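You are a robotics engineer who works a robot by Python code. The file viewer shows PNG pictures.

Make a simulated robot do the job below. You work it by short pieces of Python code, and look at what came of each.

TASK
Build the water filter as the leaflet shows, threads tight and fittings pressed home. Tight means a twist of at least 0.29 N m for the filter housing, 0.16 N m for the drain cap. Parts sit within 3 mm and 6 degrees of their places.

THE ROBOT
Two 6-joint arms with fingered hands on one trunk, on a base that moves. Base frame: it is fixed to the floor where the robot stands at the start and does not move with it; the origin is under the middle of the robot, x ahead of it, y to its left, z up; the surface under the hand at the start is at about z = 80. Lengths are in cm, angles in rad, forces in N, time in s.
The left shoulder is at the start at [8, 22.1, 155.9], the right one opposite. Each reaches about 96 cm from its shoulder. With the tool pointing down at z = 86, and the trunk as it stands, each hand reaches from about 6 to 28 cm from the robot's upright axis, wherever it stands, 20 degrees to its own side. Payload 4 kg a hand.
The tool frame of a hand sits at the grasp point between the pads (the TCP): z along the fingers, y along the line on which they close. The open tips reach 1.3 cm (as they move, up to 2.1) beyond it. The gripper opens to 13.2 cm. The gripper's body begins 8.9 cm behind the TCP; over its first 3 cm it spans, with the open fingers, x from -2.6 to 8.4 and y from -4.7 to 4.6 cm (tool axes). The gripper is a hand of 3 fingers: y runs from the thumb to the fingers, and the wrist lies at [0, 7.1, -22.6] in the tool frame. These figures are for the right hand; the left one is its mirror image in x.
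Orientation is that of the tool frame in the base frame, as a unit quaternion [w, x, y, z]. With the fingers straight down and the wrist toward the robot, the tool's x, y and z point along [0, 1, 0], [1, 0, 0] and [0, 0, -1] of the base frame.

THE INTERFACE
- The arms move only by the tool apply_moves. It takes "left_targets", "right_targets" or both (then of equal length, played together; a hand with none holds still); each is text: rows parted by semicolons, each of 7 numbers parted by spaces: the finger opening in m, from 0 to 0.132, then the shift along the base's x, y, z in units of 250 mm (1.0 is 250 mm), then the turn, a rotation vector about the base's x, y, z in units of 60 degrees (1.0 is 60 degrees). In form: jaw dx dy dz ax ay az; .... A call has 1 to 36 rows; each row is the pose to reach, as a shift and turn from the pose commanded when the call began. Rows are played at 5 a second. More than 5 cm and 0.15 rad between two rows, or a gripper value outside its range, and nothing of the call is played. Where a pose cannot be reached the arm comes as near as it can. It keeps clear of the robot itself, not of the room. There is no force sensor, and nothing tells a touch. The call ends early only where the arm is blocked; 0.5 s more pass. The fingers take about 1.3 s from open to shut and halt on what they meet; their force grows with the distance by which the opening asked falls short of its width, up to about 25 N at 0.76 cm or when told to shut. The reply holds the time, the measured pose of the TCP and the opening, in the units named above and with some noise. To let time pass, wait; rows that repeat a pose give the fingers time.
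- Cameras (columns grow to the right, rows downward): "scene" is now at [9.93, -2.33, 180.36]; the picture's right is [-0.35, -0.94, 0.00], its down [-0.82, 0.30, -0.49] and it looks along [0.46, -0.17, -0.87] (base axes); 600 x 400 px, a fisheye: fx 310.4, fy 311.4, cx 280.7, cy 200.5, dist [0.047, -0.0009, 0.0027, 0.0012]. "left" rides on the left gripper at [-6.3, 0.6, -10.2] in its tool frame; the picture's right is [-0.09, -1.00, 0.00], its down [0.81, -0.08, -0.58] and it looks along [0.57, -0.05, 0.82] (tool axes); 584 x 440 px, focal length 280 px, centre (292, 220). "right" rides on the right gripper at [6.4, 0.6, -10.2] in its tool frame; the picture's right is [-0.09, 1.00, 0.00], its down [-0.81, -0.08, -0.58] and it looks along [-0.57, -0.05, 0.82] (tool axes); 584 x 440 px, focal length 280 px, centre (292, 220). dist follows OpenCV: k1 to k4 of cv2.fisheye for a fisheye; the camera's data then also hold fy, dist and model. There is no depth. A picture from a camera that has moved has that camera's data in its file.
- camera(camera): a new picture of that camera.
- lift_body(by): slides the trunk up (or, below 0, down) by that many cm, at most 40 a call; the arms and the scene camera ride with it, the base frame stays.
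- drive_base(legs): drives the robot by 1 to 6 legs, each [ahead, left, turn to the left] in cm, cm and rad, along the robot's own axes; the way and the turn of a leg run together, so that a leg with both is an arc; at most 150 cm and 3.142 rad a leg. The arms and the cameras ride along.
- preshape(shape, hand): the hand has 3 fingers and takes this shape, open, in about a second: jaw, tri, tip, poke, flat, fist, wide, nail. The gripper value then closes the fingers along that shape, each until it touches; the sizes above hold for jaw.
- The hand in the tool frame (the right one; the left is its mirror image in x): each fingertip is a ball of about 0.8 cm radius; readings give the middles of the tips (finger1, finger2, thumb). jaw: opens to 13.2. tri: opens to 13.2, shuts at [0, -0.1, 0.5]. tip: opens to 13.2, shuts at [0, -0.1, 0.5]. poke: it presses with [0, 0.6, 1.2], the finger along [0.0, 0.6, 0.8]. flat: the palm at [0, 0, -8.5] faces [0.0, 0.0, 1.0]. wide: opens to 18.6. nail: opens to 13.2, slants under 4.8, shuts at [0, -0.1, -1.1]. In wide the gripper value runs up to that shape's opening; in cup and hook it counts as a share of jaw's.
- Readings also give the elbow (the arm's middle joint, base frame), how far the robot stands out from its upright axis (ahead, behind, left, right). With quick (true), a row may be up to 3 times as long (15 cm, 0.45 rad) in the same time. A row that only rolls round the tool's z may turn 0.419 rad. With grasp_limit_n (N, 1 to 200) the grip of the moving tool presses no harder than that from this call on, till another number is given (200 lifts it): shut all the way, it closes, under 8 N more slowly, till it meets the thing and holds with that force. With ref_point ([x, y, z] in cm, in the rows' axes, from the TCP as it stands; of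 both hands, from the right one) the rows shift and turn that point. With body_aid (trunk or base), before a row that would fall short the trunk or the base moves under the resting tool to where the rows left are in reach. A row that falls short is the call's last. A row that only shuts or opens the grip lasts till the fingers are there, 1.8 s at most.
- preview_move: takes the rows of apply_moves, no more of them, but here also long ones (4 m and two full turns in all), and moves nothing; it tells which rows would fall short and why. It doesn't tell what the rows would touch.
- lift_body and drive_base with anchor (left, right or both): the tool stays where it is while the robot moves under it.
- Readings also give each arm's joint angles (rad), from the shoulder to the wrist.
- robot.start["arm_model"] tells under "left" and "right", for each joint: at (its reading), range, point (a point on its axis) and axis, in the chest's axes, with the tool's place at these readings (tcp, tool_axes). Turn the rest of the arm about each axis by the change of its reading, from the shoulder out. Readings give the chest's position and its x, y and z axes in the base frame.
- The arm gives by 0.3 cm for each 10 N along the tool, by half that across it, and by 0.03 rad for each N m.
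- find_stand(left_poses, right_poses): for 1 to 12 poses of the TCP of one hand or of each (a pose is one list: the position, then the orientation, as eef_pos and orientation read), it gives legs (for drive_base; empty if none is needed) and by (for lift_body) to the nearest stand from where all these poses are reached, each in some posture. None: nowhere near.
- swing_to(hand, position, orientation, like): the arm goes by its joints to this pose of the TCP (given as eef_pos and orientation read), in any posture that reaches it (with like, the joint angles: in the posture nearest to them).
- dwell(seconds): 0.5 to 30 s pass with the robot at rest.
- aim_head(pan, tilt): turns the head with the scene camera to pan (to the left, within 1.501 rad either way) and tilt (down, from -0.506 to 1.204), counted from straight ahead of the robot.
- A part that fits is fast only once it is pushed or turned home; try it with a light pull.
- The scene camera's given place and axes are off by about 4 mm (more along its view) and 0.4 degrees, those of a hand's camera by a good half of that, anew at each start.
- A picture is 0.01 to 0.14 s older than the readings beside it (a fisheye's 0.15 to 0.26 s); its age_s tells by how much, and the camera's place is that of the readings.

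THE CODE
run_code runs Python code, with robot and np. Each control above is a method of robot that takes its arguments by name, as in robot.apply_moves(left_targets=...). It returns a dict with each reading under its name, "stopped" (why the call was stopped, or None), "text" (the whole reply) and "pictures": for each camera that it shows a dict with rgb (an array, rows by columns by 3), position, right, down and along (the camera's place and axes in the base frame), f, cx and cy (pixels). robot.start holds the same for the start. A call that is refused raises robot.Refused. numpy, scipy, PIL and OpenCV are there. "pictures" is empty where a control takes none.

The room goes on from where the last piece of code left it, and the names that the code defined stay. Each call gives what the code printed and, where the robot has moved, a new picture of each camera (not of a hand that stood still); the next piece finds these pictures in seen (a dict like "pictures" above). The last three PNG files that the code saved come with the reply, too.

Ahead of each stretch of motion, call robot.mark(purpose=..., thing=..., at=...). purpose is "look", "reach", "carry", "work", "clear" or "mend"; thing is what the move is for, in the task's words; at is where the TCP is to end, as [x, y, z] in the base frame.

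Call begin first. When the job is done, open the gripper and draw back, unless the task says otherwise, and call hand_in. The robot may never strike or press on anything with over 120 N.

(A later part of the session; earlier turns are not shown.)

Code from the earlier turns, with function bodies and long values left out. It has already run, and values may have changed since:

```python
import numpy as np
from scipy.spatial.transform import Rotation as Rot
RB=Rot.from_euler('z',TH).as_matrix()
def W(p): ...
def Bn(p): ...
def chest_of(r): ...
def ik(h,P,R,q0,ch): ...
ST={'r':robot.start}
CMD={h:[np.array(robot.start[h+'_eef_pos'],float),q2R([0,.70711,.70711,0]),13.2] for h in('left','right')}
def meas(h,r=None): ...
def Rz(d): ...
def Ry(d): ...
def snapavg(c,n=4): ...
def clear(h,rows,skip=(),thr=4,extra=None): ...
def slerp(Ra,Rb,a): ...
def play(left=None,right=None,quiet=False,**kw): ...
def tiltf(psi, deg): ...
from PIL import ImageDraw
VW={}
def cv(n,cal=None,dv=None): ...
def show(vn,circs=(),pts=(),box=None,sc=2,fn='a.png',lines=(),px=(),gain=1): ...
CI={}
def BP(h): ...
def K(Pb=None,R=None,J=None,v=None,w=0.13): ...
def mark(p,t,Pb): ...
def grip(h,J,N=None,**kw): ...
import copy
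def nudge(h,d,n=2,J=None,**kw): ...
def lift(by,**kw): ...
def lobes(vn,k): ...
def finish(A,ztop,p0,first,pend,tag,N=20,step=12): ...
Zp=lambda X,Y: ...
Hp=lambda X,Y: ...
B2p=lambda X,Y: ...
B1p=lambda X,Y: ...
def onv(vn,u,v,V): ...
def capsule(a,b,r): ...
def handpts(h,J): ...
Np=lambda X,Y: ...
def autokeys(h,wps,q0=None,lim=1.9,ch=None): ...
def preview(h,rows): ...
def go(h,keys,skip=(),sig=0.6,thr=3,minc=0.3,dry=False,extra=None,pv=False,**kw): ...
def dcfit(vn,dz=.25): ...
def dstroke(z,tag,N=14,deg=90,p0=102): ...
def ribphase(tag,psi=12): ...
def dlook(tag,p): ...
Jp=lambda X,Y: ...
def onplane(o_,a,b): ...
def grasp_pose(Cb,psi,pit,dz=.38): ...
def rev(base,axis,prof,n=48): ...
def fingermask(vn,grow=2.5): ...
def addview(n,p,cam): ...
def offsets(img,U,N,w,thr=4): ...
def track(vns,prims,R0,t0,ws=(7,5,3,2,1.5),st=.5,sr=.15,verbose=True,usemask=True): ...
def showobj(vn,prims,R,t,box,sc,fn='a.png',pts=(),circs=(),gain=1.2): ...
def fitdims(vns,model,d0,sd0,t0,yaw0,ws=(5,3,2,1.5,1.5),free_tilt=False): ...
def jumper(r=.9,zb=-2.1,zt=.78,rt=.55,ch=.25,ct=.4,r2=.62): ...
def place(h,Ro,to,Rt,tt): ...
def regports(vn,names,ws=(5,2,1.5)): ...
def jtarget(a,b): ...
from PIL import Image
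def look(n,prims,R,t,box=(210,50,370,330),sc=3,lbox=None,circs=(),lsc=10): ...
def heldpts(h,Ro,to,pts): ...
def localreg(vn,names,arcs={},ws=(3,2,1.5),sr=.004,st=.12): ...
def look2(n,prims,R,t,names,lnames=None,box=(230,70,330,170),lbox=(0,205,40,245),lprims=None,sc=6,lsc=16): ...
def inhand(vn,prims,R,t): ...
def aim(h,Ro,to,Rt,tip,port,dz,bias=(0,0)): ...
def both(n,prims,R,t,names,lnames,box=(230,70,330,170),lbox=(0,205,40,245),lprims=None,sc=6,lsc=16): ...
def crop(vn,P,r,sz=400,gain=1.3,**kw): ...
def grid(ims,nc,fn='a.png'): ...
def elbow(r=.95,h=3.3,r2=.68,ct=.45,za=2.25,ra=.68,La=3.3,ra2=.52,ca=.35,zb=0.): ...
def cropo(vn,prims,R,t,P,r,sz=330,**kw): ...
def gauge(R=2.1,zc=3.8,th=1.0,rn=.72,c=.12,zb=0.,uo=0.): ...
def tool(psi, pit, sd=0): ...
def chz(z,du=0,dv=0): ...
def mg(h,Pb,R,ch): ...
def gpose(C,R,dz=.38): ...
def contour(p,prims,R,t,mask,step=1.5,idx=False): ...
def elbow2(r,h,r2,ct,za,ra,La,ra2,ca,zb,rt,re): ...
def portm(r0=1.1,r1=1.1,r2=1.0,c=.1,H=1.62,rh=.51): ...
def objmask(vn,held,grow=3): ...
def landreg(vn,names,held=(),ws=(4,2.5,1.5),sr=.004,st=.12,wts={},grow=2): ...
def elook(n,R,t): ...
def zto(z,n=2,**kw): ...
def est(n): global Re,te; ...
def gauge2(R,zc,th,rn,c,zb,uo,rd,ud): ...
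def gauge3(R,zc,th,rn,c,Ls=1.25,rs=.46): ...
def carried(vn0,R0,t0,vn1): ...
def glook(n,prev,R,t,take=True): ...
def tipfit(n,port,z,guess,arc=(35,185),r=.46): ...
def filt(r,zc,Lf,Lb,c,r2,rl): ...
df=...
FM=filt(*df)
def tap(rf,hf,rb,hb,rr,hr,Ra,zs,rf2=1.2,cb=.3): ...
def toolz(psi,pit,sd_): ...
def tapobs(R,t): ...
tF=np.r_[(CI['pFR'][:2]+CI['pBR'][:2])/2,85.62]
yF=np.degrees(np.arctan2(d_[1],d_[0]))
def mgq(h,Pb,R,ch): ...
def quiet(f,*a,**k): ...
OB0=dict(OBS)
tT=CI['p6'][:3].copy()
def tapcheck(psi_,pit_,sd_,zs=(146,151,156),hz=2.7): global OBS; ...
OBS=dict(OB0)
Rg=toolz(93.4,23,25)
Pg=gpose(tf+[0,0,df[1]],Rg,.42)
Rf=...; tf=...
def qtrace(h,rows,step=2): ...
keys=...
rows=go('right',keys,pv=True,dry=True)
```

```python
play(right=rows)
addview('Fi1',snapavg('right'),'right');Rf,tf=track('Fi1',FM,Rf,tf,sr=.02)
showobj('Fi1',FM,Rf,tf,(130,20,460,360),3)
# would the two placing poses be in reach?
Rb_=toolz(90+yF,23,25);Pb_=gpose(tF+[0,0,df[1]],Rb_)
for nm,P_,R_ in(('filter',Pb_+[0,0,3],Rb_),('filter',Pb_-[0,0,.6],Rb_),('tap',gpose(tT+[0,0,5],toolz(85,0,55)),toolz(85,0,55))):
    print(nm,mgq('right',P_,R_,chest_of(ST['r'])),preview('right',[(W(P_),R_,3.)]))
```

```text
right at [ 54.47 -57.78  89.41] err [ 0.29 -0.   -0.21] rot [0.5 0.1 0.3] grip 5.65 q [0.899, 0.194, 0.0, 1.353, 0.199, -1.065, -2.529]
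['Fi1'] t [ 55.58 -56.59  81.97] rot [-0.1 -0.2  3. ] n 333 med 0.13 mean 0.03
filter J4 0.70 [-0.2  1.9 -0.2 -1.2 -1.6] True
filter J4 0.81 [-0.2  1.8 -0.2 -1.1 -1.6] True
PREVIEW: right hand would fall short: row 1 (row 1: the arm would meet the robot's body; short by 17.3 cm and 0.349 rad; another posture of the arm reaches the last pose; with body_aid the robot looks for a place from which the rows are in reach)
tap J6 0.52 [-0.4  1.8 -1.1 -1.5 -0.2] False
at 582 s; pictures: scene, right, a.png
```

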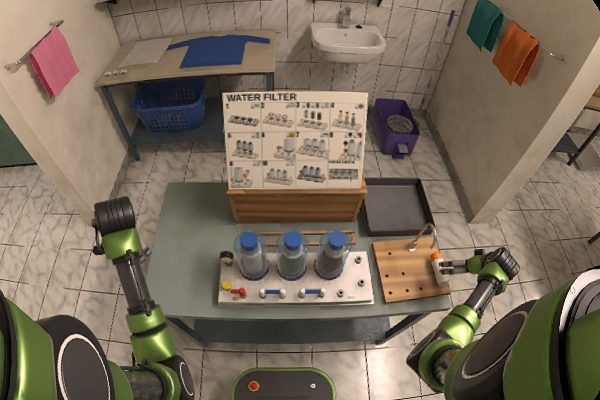

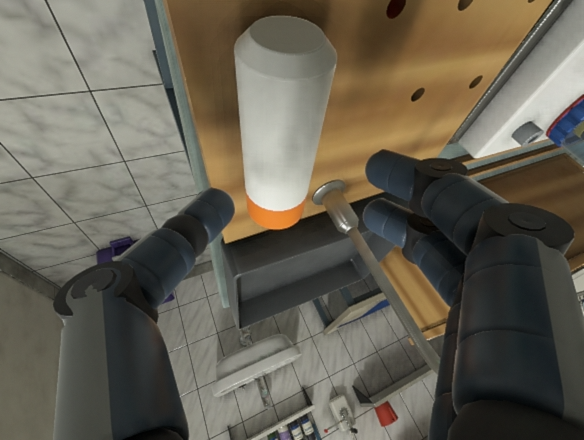

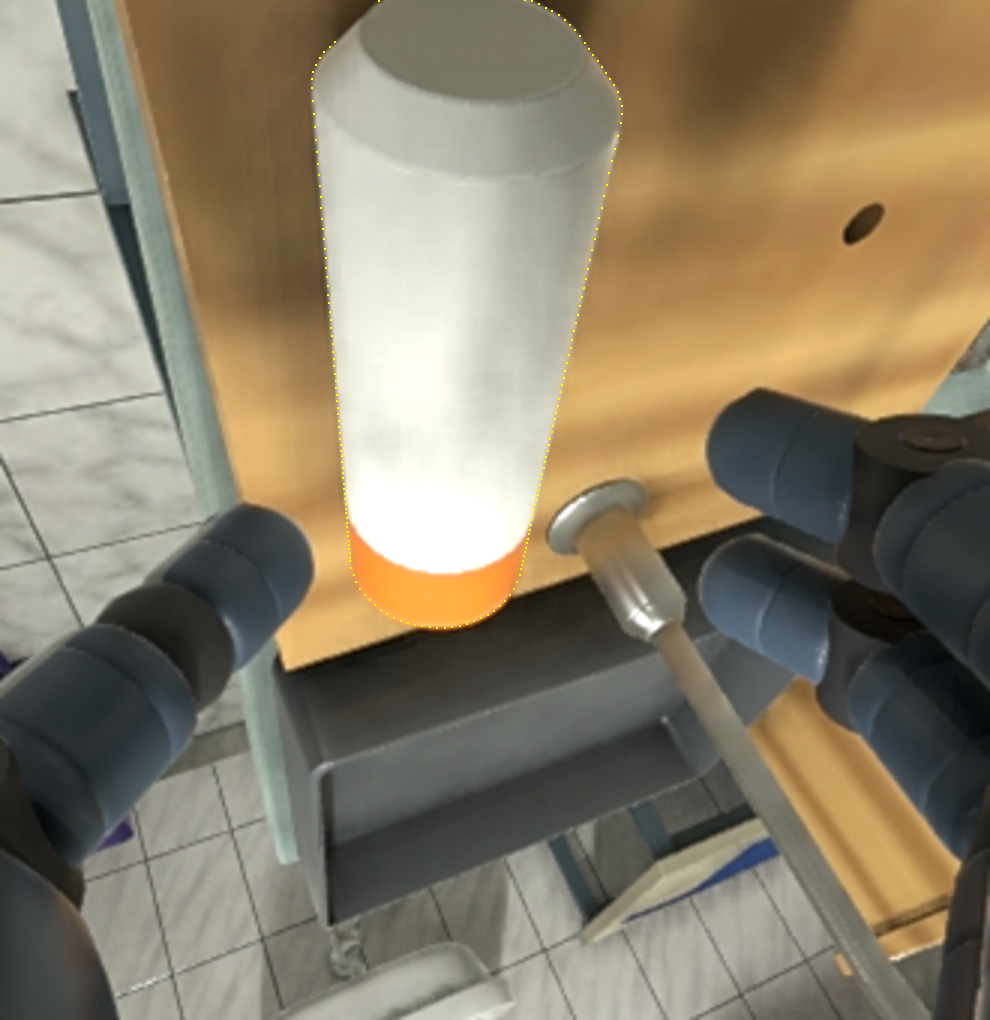

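```python
FS=FM+[rev((s*4,0,0),(0,0,1),[(-1.25,.46),(0,.46)]) for s in(-1,1)]
def fakeview(vn,Pb,R):
    p=cv(vn);P0_,R0_=VW[vn]['tool'];D=RB.T@R@R0_.T@RB;o=dict(p);o['position']=np.array(Pb)+D@(p['position']-Bn(P0_))
    for k in('right','down','along'):o[k]=D@p[k]
    return o
ims=[]
for pit_,sd_,off in((23,25,0),(23,32,0),(23,32,.6),(28,35,0.3)):
    R_=toolz(93.2,pit_,sd_);P_=gpose(tf+Rf@[-off,0,df[1]],R_,.42);p_=fakeview('Fi1',P_,R_)
    U=contour(p_,FS,Rf,tf,None,1.0)[2];im=Image.new('RGB',(340,340));d_=ImageDraw.Draw(im)
    for x,y in U:d_.point(((x-215)*2,(y-30)*2),fill=(255,255,0))
    d_.text((3,3),str((pit_,sd_,off)));ims.append(im)
    Rb_=toolz(90+yF,pit_,sd_);Pb_=gpose(tF+[-off,0,df[1]],Rb_,.42)
    print(pit_,sd_,off,mgq('right',Pb_+[0,0,3],Rb_,chest_of(ST['r'])),preview('right',[(W(Pb_+[0,0,3]),Rb_,3.)]),mgq('right',P_,R_,chest_of(ST['r'])))
    clear('right',[(W(P_),R_,5.6)],skip=('filt',),thr=2.5);clear('right',[(W(Pb_),Rb_,5.4)],skip=('filt',),thr=2.5)
grid(ims,4)
```

```text
23 25 0 J4 0.70 [-0.2  1.9 -0.2 -1.2 -1.6] True J7 0.50 [ 0.2  1.2  0.2 -0.9 -2.5]
  clearance {'board': (0.9, 0, 8)}
  clearance {'H3': (1.3, 0, 5)}
23 32 0 J4 0.68 [-0.3  1.9 -0.2 -1.  -1.6] True J7 0.38 [ 0.2  1.2  0.3 -0.8 -2.6]
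  clearance {'board': (1.0, 0, 8)}
  clearance {'H3': (1.4, 0, 4)}
23 32 0.6 J4 0.67 [-0.3  1.9 -0.2 -1.  -1.6] True J7 0.37 [ 0.2  1.2  0.4 -0.8 -2.6]
  clearance {'board': (1.0, 0, 8)}
  clearance {'H3': (1.6, 0, 4)}
28 35 0.3 J4 0.70 [-0.3  1.9 -0.1 -0.9 -1.8] True J7 0.24 [ 0.2  1.1  0.5 -0.9 -2.8]
  clearance {'board': (0.8, 0, 8)}
  clearance {'plate': (2.5, 0, 8), 'H3': (1.7, 0, 4)}
at 582 s; pictures: scene, a.png
```

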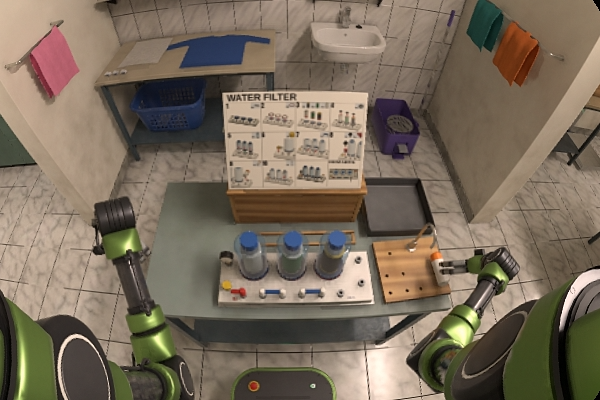

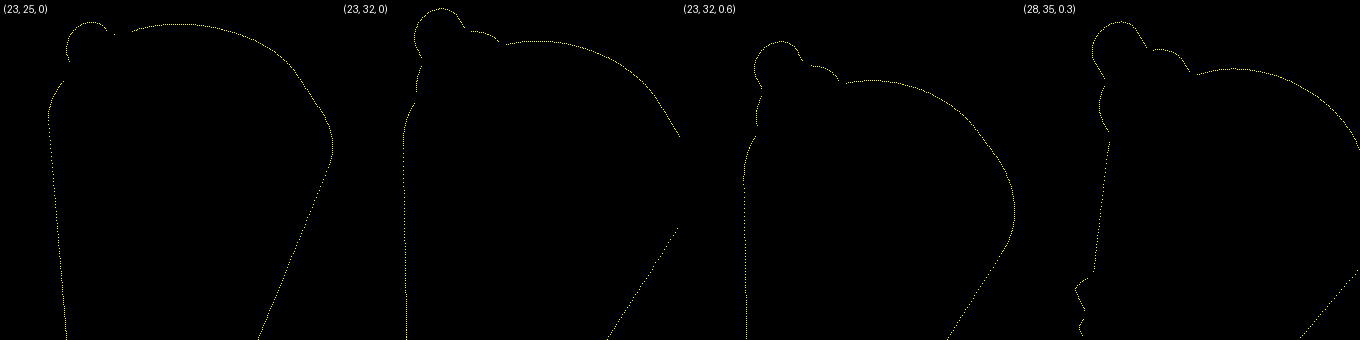

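```python
def tooly(psi,pit,sd_):return tiltf(psi,pit)@Ry(-sd_)
print(np.round(RB.T@tooly(90,23,30),2))
ims=[]
for pit_,sd_,off in((23,25,0),(23,30,0),(25,30,.3),(28,33,0.3)):
    R_=tooly(93.2,pit_,sd_);P_=gpose(tf+Rf@[-off,0,df[1]],R_,.42);p_=fakeview('Fi1',P_,R_)
    U=contour(p_,FS,Rf,tf,None,1.0)[2];im=Image.new('RGB',(340,340));d_=ImageDraw.Draw(im)
    for x,y in U:d_.point(((x-205)*2,(y-30)*2),fill=(255,255,0))
    d_.text((3,3),str((pit_,sd_,off)));ims.append(im)
    Rb_=tooly(90+yF,pit_,sd_);Pb_=gpose(tF+[-off,0,df[1]],Rb_,.42)
    print(pit_,sd_,off,mgq('right',Pb_+[0,0,3],Rb_,chest_of(ST['r'])),preview('right',[(W(Pb_+[0,0,3]),Rb_,3.)]),mgq('right',P_,R_,chest_of(ST['r'])))
    clear('right',[(W(P_),R_,5.6)],skip=('filt',),thr=2.5);clear('right',[(W(Pb_),Rb_,5.4)],skip=('filt',),thr=2.5)
grid(ims,4)
```

```text
[[-0.87  0.    0.5 ]
 [ 0.2   0.92  0.34]
 [-0.46  0.39 -0.8 ]]
23 25 0 J4 0.70 [-0.2  1.9 -0.3 -1.3 -1.5] True J7 0.73 [ 0.2  1.2  0.1 -1.  -2.3]
  clearance {'board': (0.8, 0, 8)}
  clearance {'plate': (2.4, 0, 8), 'H3': (1.2, 0, 5)}
23 30 0 J4 0.68 [-0.2  1.9 -0.3 -1.2 -1.4] True J7 0.72 [ 0.2  1.3  0.1 -0.9 -2.3]
  clearance {'board': (0.8, 0, 8)}
  clearance {'plate': (2.4, 0, 8), 'H3': (1.2, 0, 5)}
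25 30 0.3 J4 0.68 [-0.3  1.9 -0.3 -1.2 -1.4] True J7 0.70 [ 0.2  1.2  0.2 -0.9 -2.3]
  clearance {'board': (0.6, 0, 8)}
  clearance {'plate': (2.3, 0, 8), 'H3': (1.5, 0, 5)}
28 33 0.3 J4 0.68 [-0.3  1.9 -0.2 -1.1 -1.4] True J7 0.68 [ 0.2  1.2  0.2 -0.9 -2.3]
  clearance {'bench': (2.5, 0, 8), 'board': (0.5, 0, 8)}
  clearance {'plate': (2.2, 0, 8), 'H3': (1.7, 0, 5)}
at 582 s; pictures: scene, a.png
```

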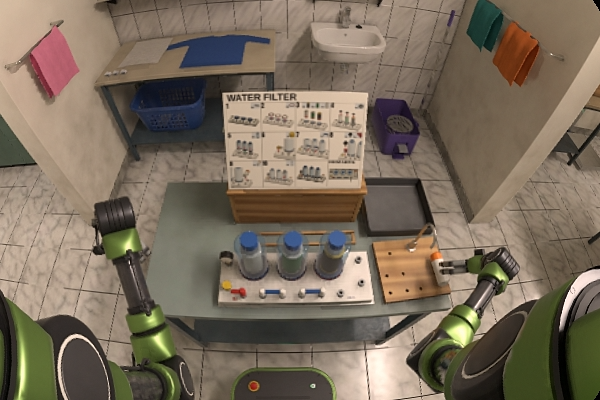

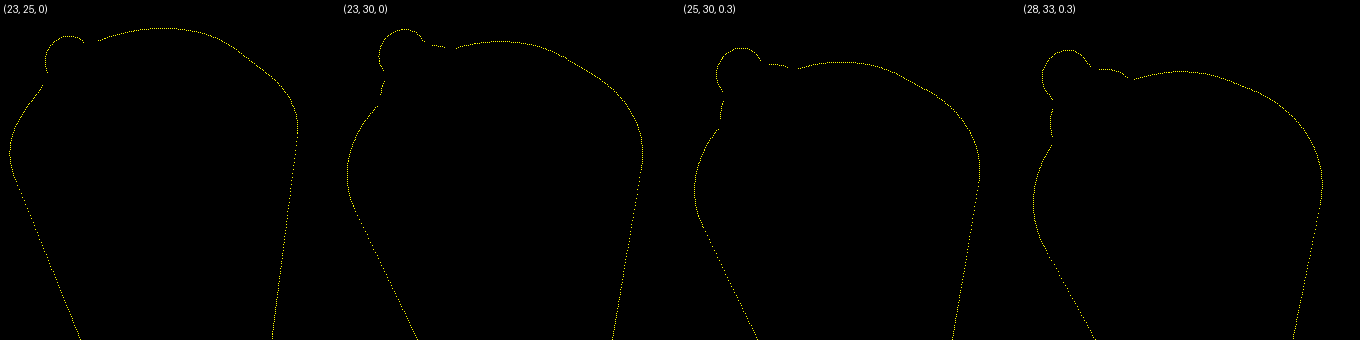

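```python
tf=np.array([55.57,-56.6,81.97]);Rf=Rz(3.2)
Rg=tooly(93.2,23,30);Pg=gpose(tf+Rf@[-.1,0,df[1]],Rg,.45)+[-0.22,0.03,0.15]
OBS['filt']=capsule(tf+Rf@[-4.3,0,df[1]],tf+Rf@[4.3,0,df[1]],2.0)
go('right',[K(Pg+[-.6,-1.0,2.4],Rg,5.6,v=1.2),K(Pg,Rg,5.6,v=1.0)])
addview('Fi2',snapavg('right'),'right');Rf,tf=track('Fi2',FM,Rf,tf,sr=.01)
Pm,Rm=meas('right');print('filter centre in tool',np.round(Rm.T@(W(tf+Rf@[0,0,df[1]])-Pm),2))
showobj('Fi2',FM,Rf,tf,(170,20,430,340),3)
```

```text
right 7 rows; margins [0.97 1.31 1.21 2.68 0.96 0.51] err 0.0000 jump 0.08 bad [] end q [ 0.88  0.16  0.    1.27  0.14 -0.91 -2.29]
  clearance {'filt': (0.7, 5, 8), 'board': (0.9, 6, 8), 'bench': (2.9, 6, 8)}
  right at [ 55.39 -56.6   85.33] err [ 0.36  0.14 -0.24] rot [0.1 0.  0.2] grip 5.64 q [0.876, 0.161, 0.0, 1.258, 0.15, -0.904, -2.297]
['Fi2'] t [ 55.49 -56.68  82.  ] rot [ 0.2 -0.1  3. ] n 376 med 0.14 mean 0.02
filter centre in tool [ 0.02 -0.18  0.2 ]
at 583 s; pictures: scene, right, a.png
```

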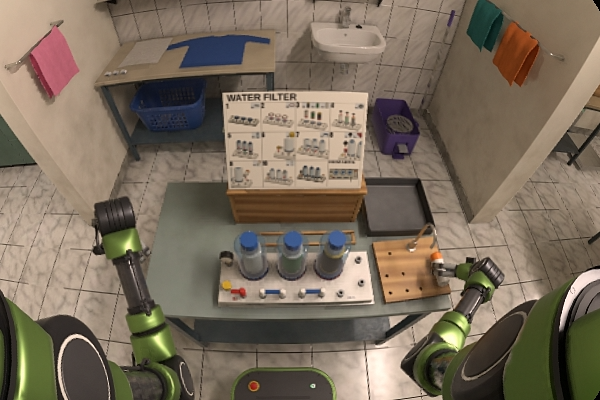

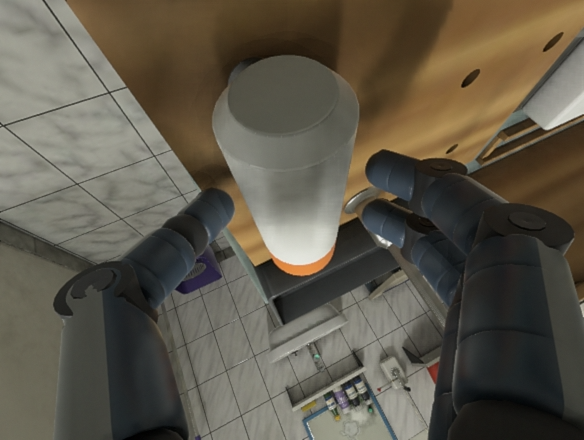

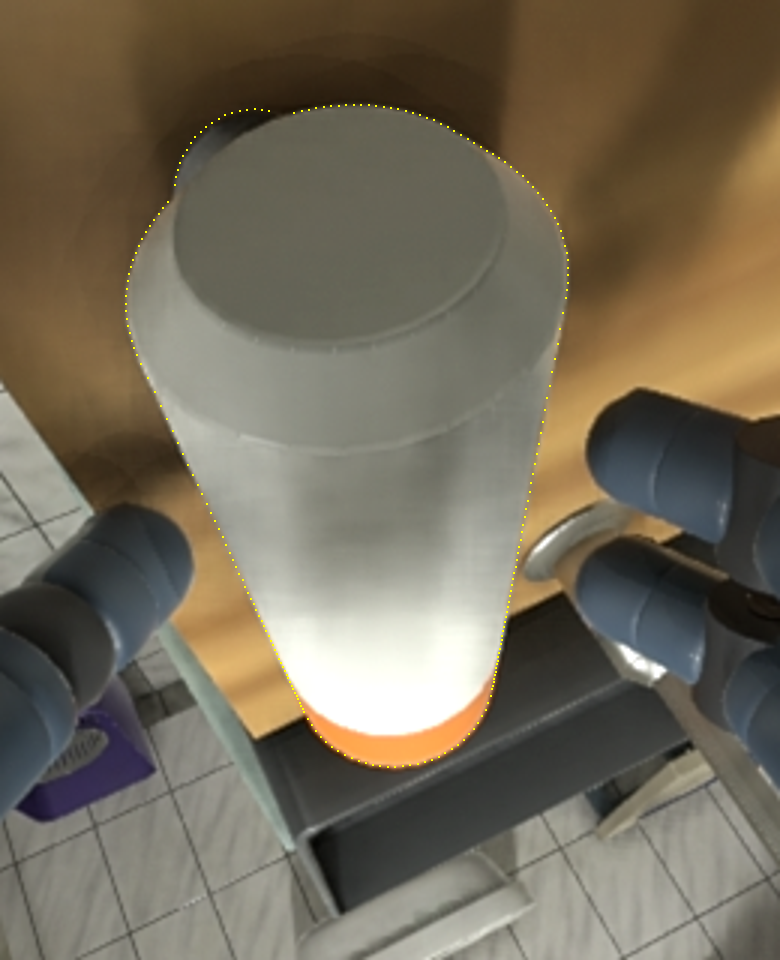

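```python
nudge('right',[-0.1,-0.2,0.1],1,J=4.9,quiet=True)
grip('right',0.0,N=14)
addview('Fi3',snapavg('right'),'right');R_,t_=track('Fi3',FM,Rf,tf,sr=.03)
w_=ST['r']['right_grip_width']
if 3.3<w_<4.3:
    OBS.pop('filt');mark('carry','inline filter',gpose(tF+[0,0,df[1]],tooly(90,23,30)))
    P0=BP('right');go('right',[K(P0+[0,0,1.5],v=0.8),K(P0+[0,0,3.0],v=1.5)])
    addview('Fi4',snapavg('right'),'right');Rf,tf=carried('Fi3',R_,t_,'Fi4');Rf,tf=track('Fi4',FS,Rf,tf,sr=.04)
    showobj('Fi4',FS,Rf,tf,(170,20,430,340),3,gain=1.6)
```

```text
right at [ 55.13 -56.93  85.49] err [ 0.2   0.01 -0.18] rot [0.1 0.  0.2] grip 3.49 q [0.881, 0.161, 0.0, 1.26, 0.152, -0.908, -2.304]
['Fi3'] t [ 55.69 -56.6   81.9 ] rot [-0.  -0.1  2.7] n 292 med 0.14 mean 0.02
right 5 rows; margins [0.99 1.29 1.19 2.72 1.   0.71] err 0.0001 jump 0.03 bad [] end q [ 0.88  0.14  0.    1.38  0.14 -1.01 -2.28]
  clearance {'board': (2.3, 0, 8)}
  right at [ 55.25 -56.92  88.61] err [ 0.31  0.02 -0.06] rot [0.1 0.  0.2] grip 3.46 q [0.88, 0.141, 0.0, 1.374, 0.14, -1.0, -2.285]
['Fi4'] t [ 55.57 -56.65  84.96] rot [-0.5  0.8  3.3] n 303 med 0.16 mean -0.01
at 587 s; pictures: scene, right, a.png
```

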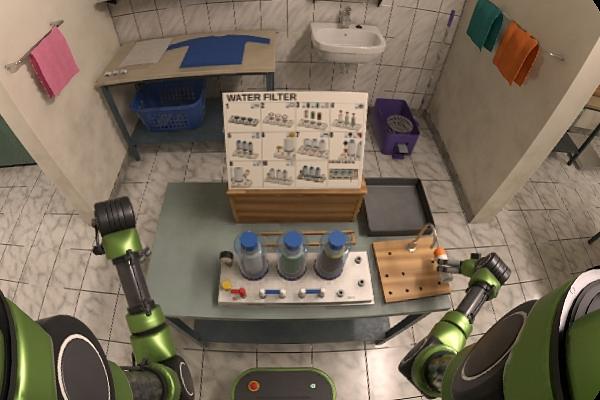

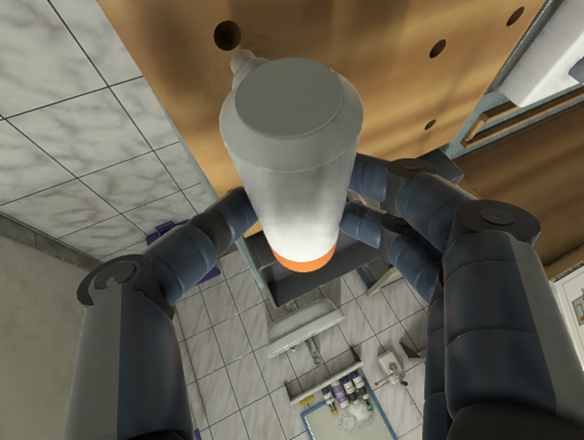

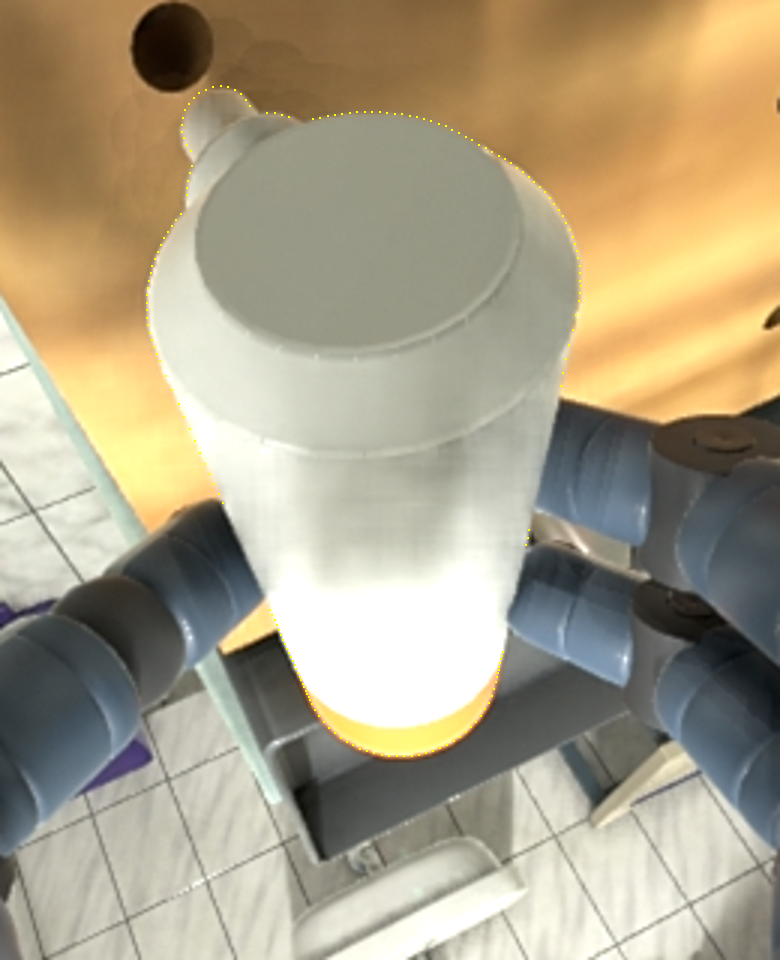

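```python
FH=heldpts('right',Rf,tf,[(s*4,0,z,r) for s in(1,-1) for z,r in((-.8,.5),(.8,.9))]+[(x,0,df[1],2.1) for x in(-4,-2,0,2,4)])
Rt=Rz(yF);tt=tF+[0,0,1.25+0.55]
P,R=place('right',Rf,tf,Rt,tt);print(P)
P0=BP('right')
keys=[K((53.3,-51,90.4),None,v=3),K((53.6,-42,91.4),slerp(CMD['right'][1],R,.6)),K(P+[-0.5,-3,1.0],R),K(P+[0,0,0.7],R,v=1.5),K(P,R,v=0.7)]
def flook(n,prev,R,t,names=('pFR',)):
    addview(n,snapavg('right'),'right')
    R,t=carried(prev,R,t,n);R,t=track(n,FS,R,t,ws=(4,2.5,1.5),sr=.03,st=.2,verbose=False)
    d0=copy.deepcopy(VW[n]);U=landreg(n,list(names),[(FS,R,t)],wts={'p6':.5});VW['tmp']=d0;R,t=carried('tmp',R,t,n);VW.pop('tmp')
    print(n,'t',np.round(t,2),'rot',np.round(np.degrees(Rot.from_matrix(R).as_rotvec()),1),'tips',[np.round(t+R@[s*4,0,-1.25]-CI[k][:3],2) for s,k in((-1,'pFR'),(1,'pBR'))],'cam z %.2f cmd z %.2f'%(cv(n)['position'][2],BP('right')[2]))
    C=contour(cv(n),FS,R,t,fingermask(n),2.0)[2]
    grid([crop(n,t+[-2,0,2.5],7,640,px=[U,C],gain=1.1),crop(n,CI['pFR'][:3],1.7,640,px=[U[::3],C],gain=1.3)],2);return R,t
if go('right',keys,pv=True,extra=FH):
    Rf,tf=flook('Fi5','Fi4',Rf,tf,('pFR','p6'))
```

```text
[ 55.959 -28.62   91.126]
right 12 rows; margins [0.99 0.89 0.67 2.57 0.85 0.74] err 0.0002 jump 0.15 bad [] end q [ 0.16 -0.27  0.    1.87 -0.29 -1.15 -1.39]
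  clearance {'board': (1.9, 0, 19), 'pBR': (0.5, 11, 19), 'pFR': (0.5, 11, 21), 'plate': (2.2, 11, 21)}
  right at [ 56.38 -28.4   90.98] err [ 0.42  0.22 -0.15] rot [0.4 0.3 0.5] grip 3.46 q [0.161, -0.26, 0.0, 1.862, -0.278, -1.143, -1.396]
   Fi5 dv [ 0.032  0.048  0.17  -0.002  0.001  0.   ] [('pFR', 281, 0.5)]
Fi5 t [ 56.81 -28.29  87.4 ] rot [0.1 1.  0.1] tips [array([0.14, 0.  , 0.6 ]), array([0.12, 0.06, 0.46])] cam z 96.05 cmd z 91.13
at 590 s; pictures: scene, right, a.png
```

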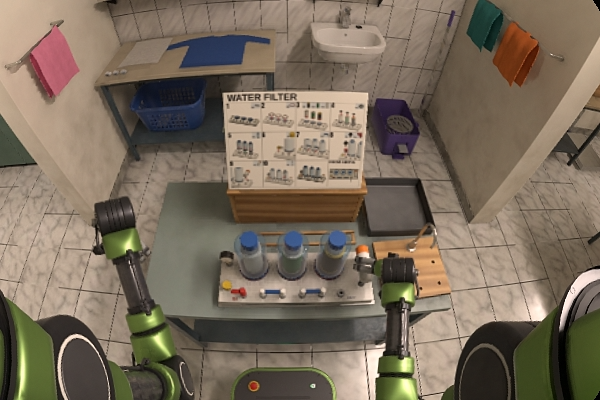

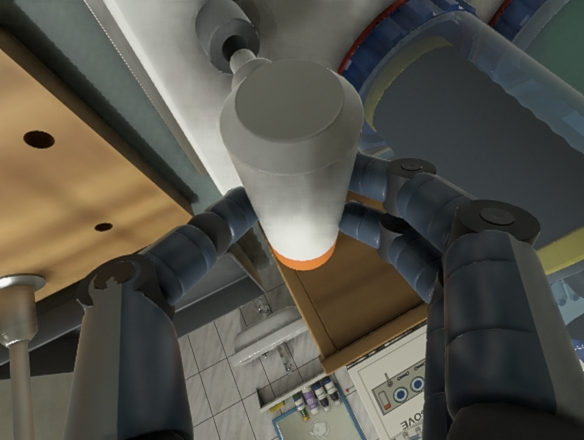

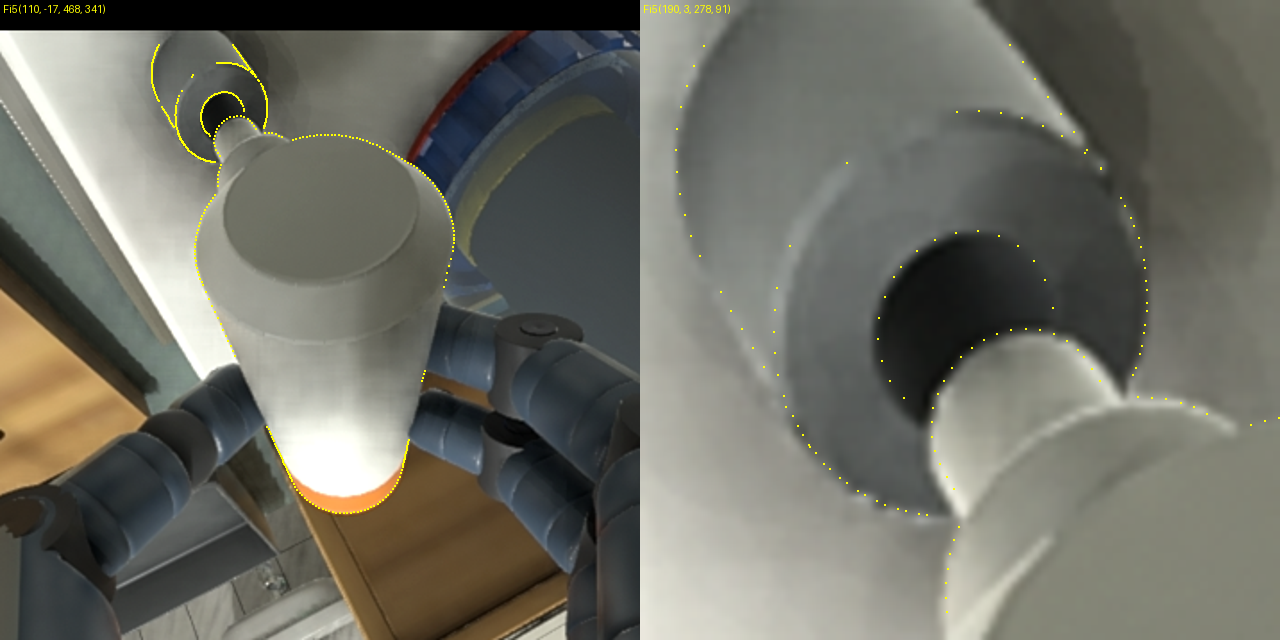

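```python
PM=[rev((0,0,0),(0,0,1),[(-1.58,1.0),(-.06,1.0)]),rev((0,0,0),(0,0,1),[(0,.97)]),rev((0,0,0),(0,0,1),[(0,.495)])]
(P,R),tt=aim('right',Rf,tf,Rz(yF)@Ry(-1.3),[-4,0,-1.25],'pFR',0.2,(0.02,0));print(P-BP('right'))
go('right',[K(P,R,v=0.3)],skip=('pFR','pBR'))
Rf,tf=flook('Fi6','Fi5',Rf,tf)
```

```text
[-0.31  -0.02  -0.256]
right 4 rows; margins [1.71 0.86 0.7  2.57 0.87 1.62] err 0.0002 jump 0.02 bad [] end q [ 0.16 -0.29  0.    1.86 -0.29 -1.08 -1.36]
  clearance {}
  right at [ 55.99 -28.43  90.84] err [ 0.34  0.21 -0.03] rot [0.4 0.  0.3] grip 3.46 q [0.162, -0.293, 0.0, 1.866, -0.283, -1.077, -1.368]
   Fi6 dv [ 0.01  -0.087  0.235 -0.001  0.001  0.   ] [('pFR', 247, 0.31)]
Fi6 t [ 56.61 -28.23  87.1 ] rot [ 0.1 -1.4 -0.3] tips [array([-0.01,  0.09,  0.12]), array([-0.02,  0.09,  0.32])] cam z 95.26 cmd z 90.87
at 591 s; pictures: scene, right, a.png
```

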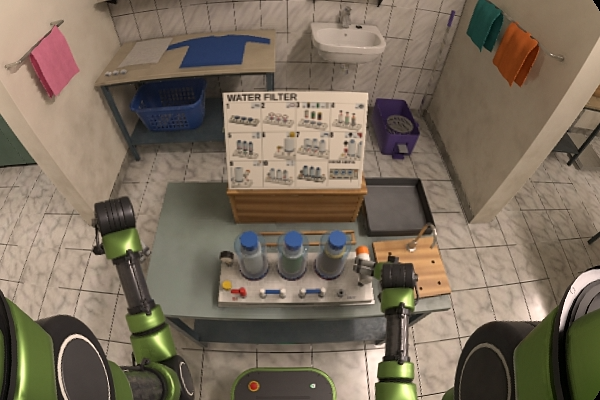

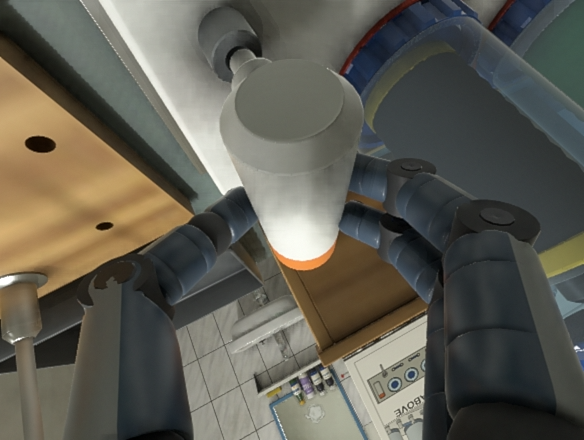

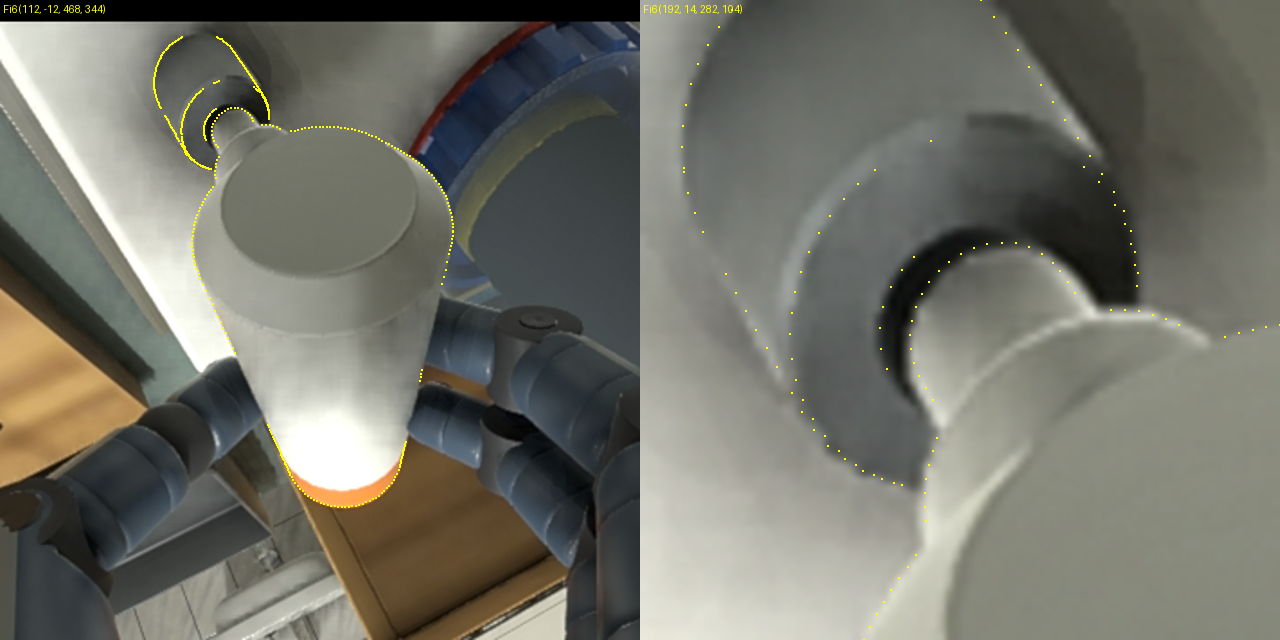

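```python
P0=BP('right');R0=CMD['right'][1]
mark('work','inline filter',P0+[0,0,-1.5])
play(right=[(W(P0+d),R0,0.0) for d in np.array([[0.02,-0.06,-0.1],[0.03,-0.07,-0.3],[0.03,-0.07,-0.5],[0.03,-0.07,-0.7]])])
Rf,tf=flook('Fi7','Fi6',Rf,tf)
```

```text
right at [ 56.16 -28.64  90.  ] err [ 0.48  0.07 -0.17] rot [0.6 0.  0.3] grip 3.52 q [0.169, -0.286, 0.0, 1.836, -0.283, -1.052, -1.368]
   Fi7 dv [ 0.006 -0.004  0.103 -0.001  0.    -0.   ] [('pFR', 186, 0.47)]
Fi7 t [ 56.7  -28.33  86.33] rot [ 1.2 -2.  -0.5] tips [array([ 0.1 ,  0.03, -0.69]), array([ 0.08, -0.01, -0.4 ])] cam z 94.47 cmd z 90.17
at 593 s; pictures: scene, right, a.png
```

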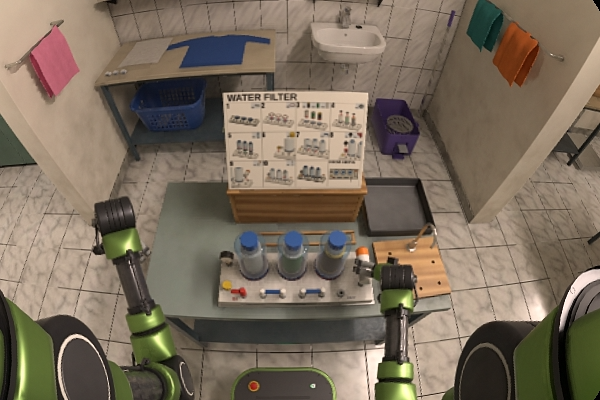

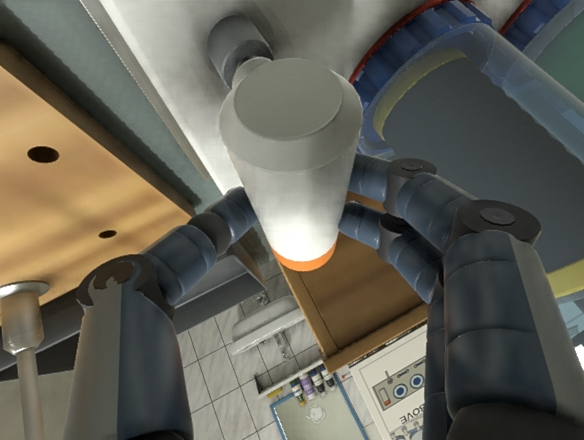

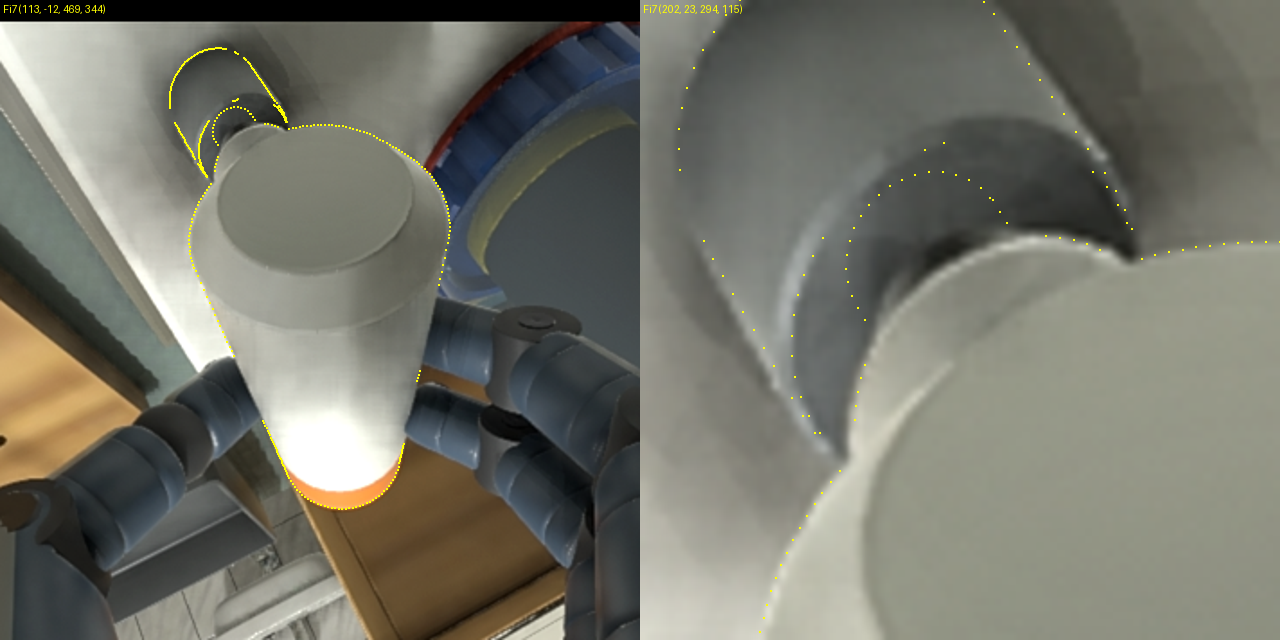

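```python
FS_=FS;FS=FM
P1,R1=place('right',Rf,tf,Rz(yF),np.r_[tF[:2]+[0.03,0],86.1]);P2=P1+[0,0,-0.48-0.6];print(P1-BP('right'))
go('right',[K(P1,R1,v=0.25),K(P2,R1,v=0.35)],skip=('pFR','pBR'),grasp_limit_n=25)
Rf,tf=flook('Fi8','Fi7',Rf,tf)
```

```text
[ 0.116  0.089 -0.206]
right 6 rows; margins [1.71 0.87 0.73 2.53 0.91 1.64] err 0.0001 jump 0.02 bad [] end q [ 0.14 -0.27  0.    1.8  -0.33 -1.08 -1.34]
  clearance {}
  right at [ 56.31 -28.5   89.15] err [0.51 0.12 0.27] rot [ 0.1 -0.2  0. ] grip 3.45 q [0.143, -0.267, 0.0, 1.806, -0.323, -1.075, -1.346]
   Fi8 dv [-0.018 -0.175  0.214  0.     0.     0.   ] [('pFR', 114, 0.52)]
Fi8 t [ 56.78 -28.27  85.39] rot [ 0.1 -0.1 -0.4] tips [array([ 0.14,  0.06, -1.49]), array([ 0.12,  0.04, -1.48])] cam z 93.91 cmd z 88.88
at 595 s; pictures: scene, right, a.png
```

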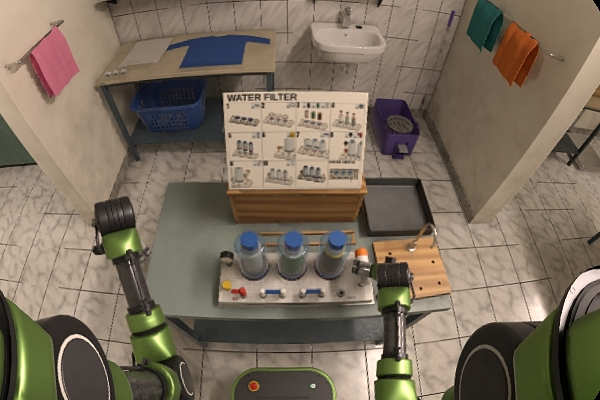

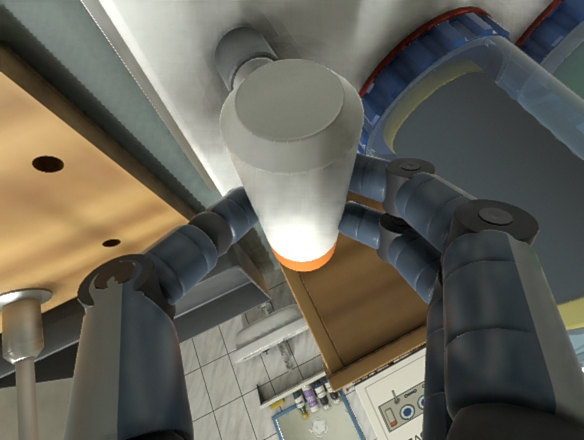

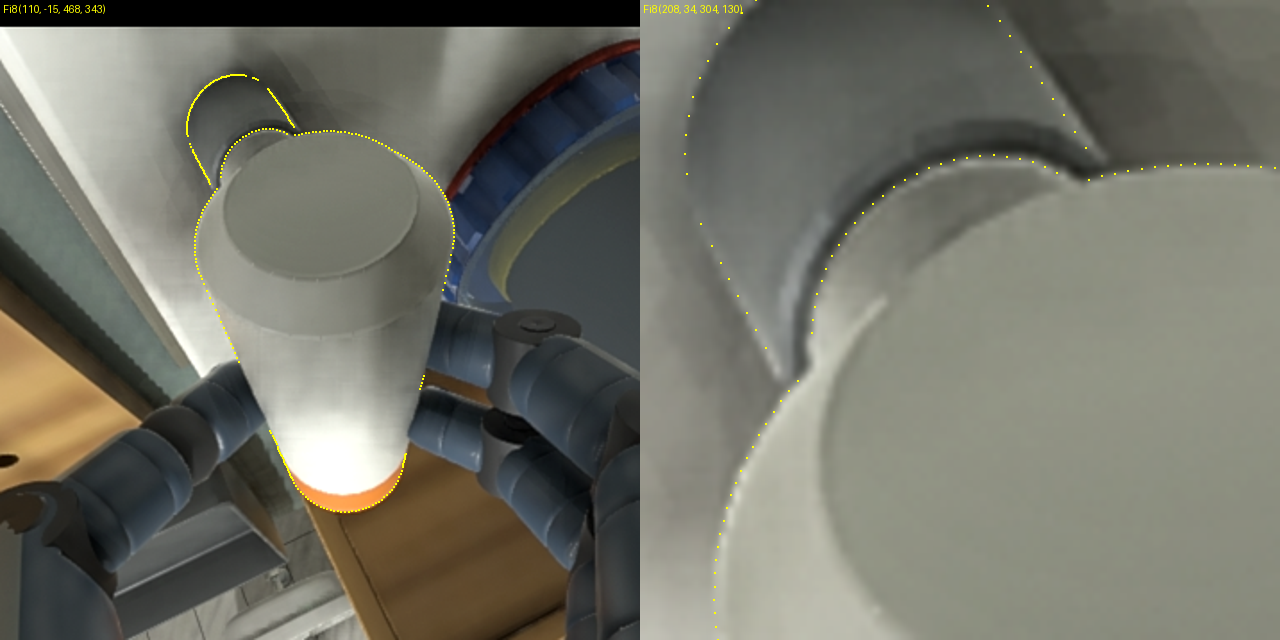

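```python
zto(88.66,2);Rf,tf=flook('Fi9','Fi8',Rf,tf);print(Bn(meas('right')[0]-CMD['right'][0]))
zto(89.45,3);Rf,tf=flook('Fi10','Fi9',Rf,tf);print(Bn(meas('right')[0]-CMD['right'][0]))
grid([show(n_,box=(205,20,295,110),sc=5,fn=None,gain=1.3) for n_ in('Fi8','Fi9','Fi10')],3,'a.png')
```

```text
Fi9 dv [-0.022 -0.175  0.209  0.     0.     0.   ] [('pFR', 116, 0.65)]
Fi9 t [ 56.78 -28.27  85.4 ] rot [ 0.1 -0.  -0.4] tips [array([ 0.13,  0.06, -1.48]), array([ 0.12,  0.04, -1.47])] cam z 93.87 cmd z 88.66
[0.524 0.115 0.47 ]
   Fi10 dv [ 0.028 -0.166  0.252  0.     0.001  0.001] [('pFR', 114, 0.65)]
Fi10 t [ 56.81 -28.26  85.34] rot [ 0.1 -0.  -0.3] tips [array([ 0.16,  0.06, -1.53]), array([ 0.15,  0.05, -1.53])] cam z 93.96 cmd z 89.45
[ 0.47   0.202 -0.32 ]
at 596 s; pictures: scene, a.png
```

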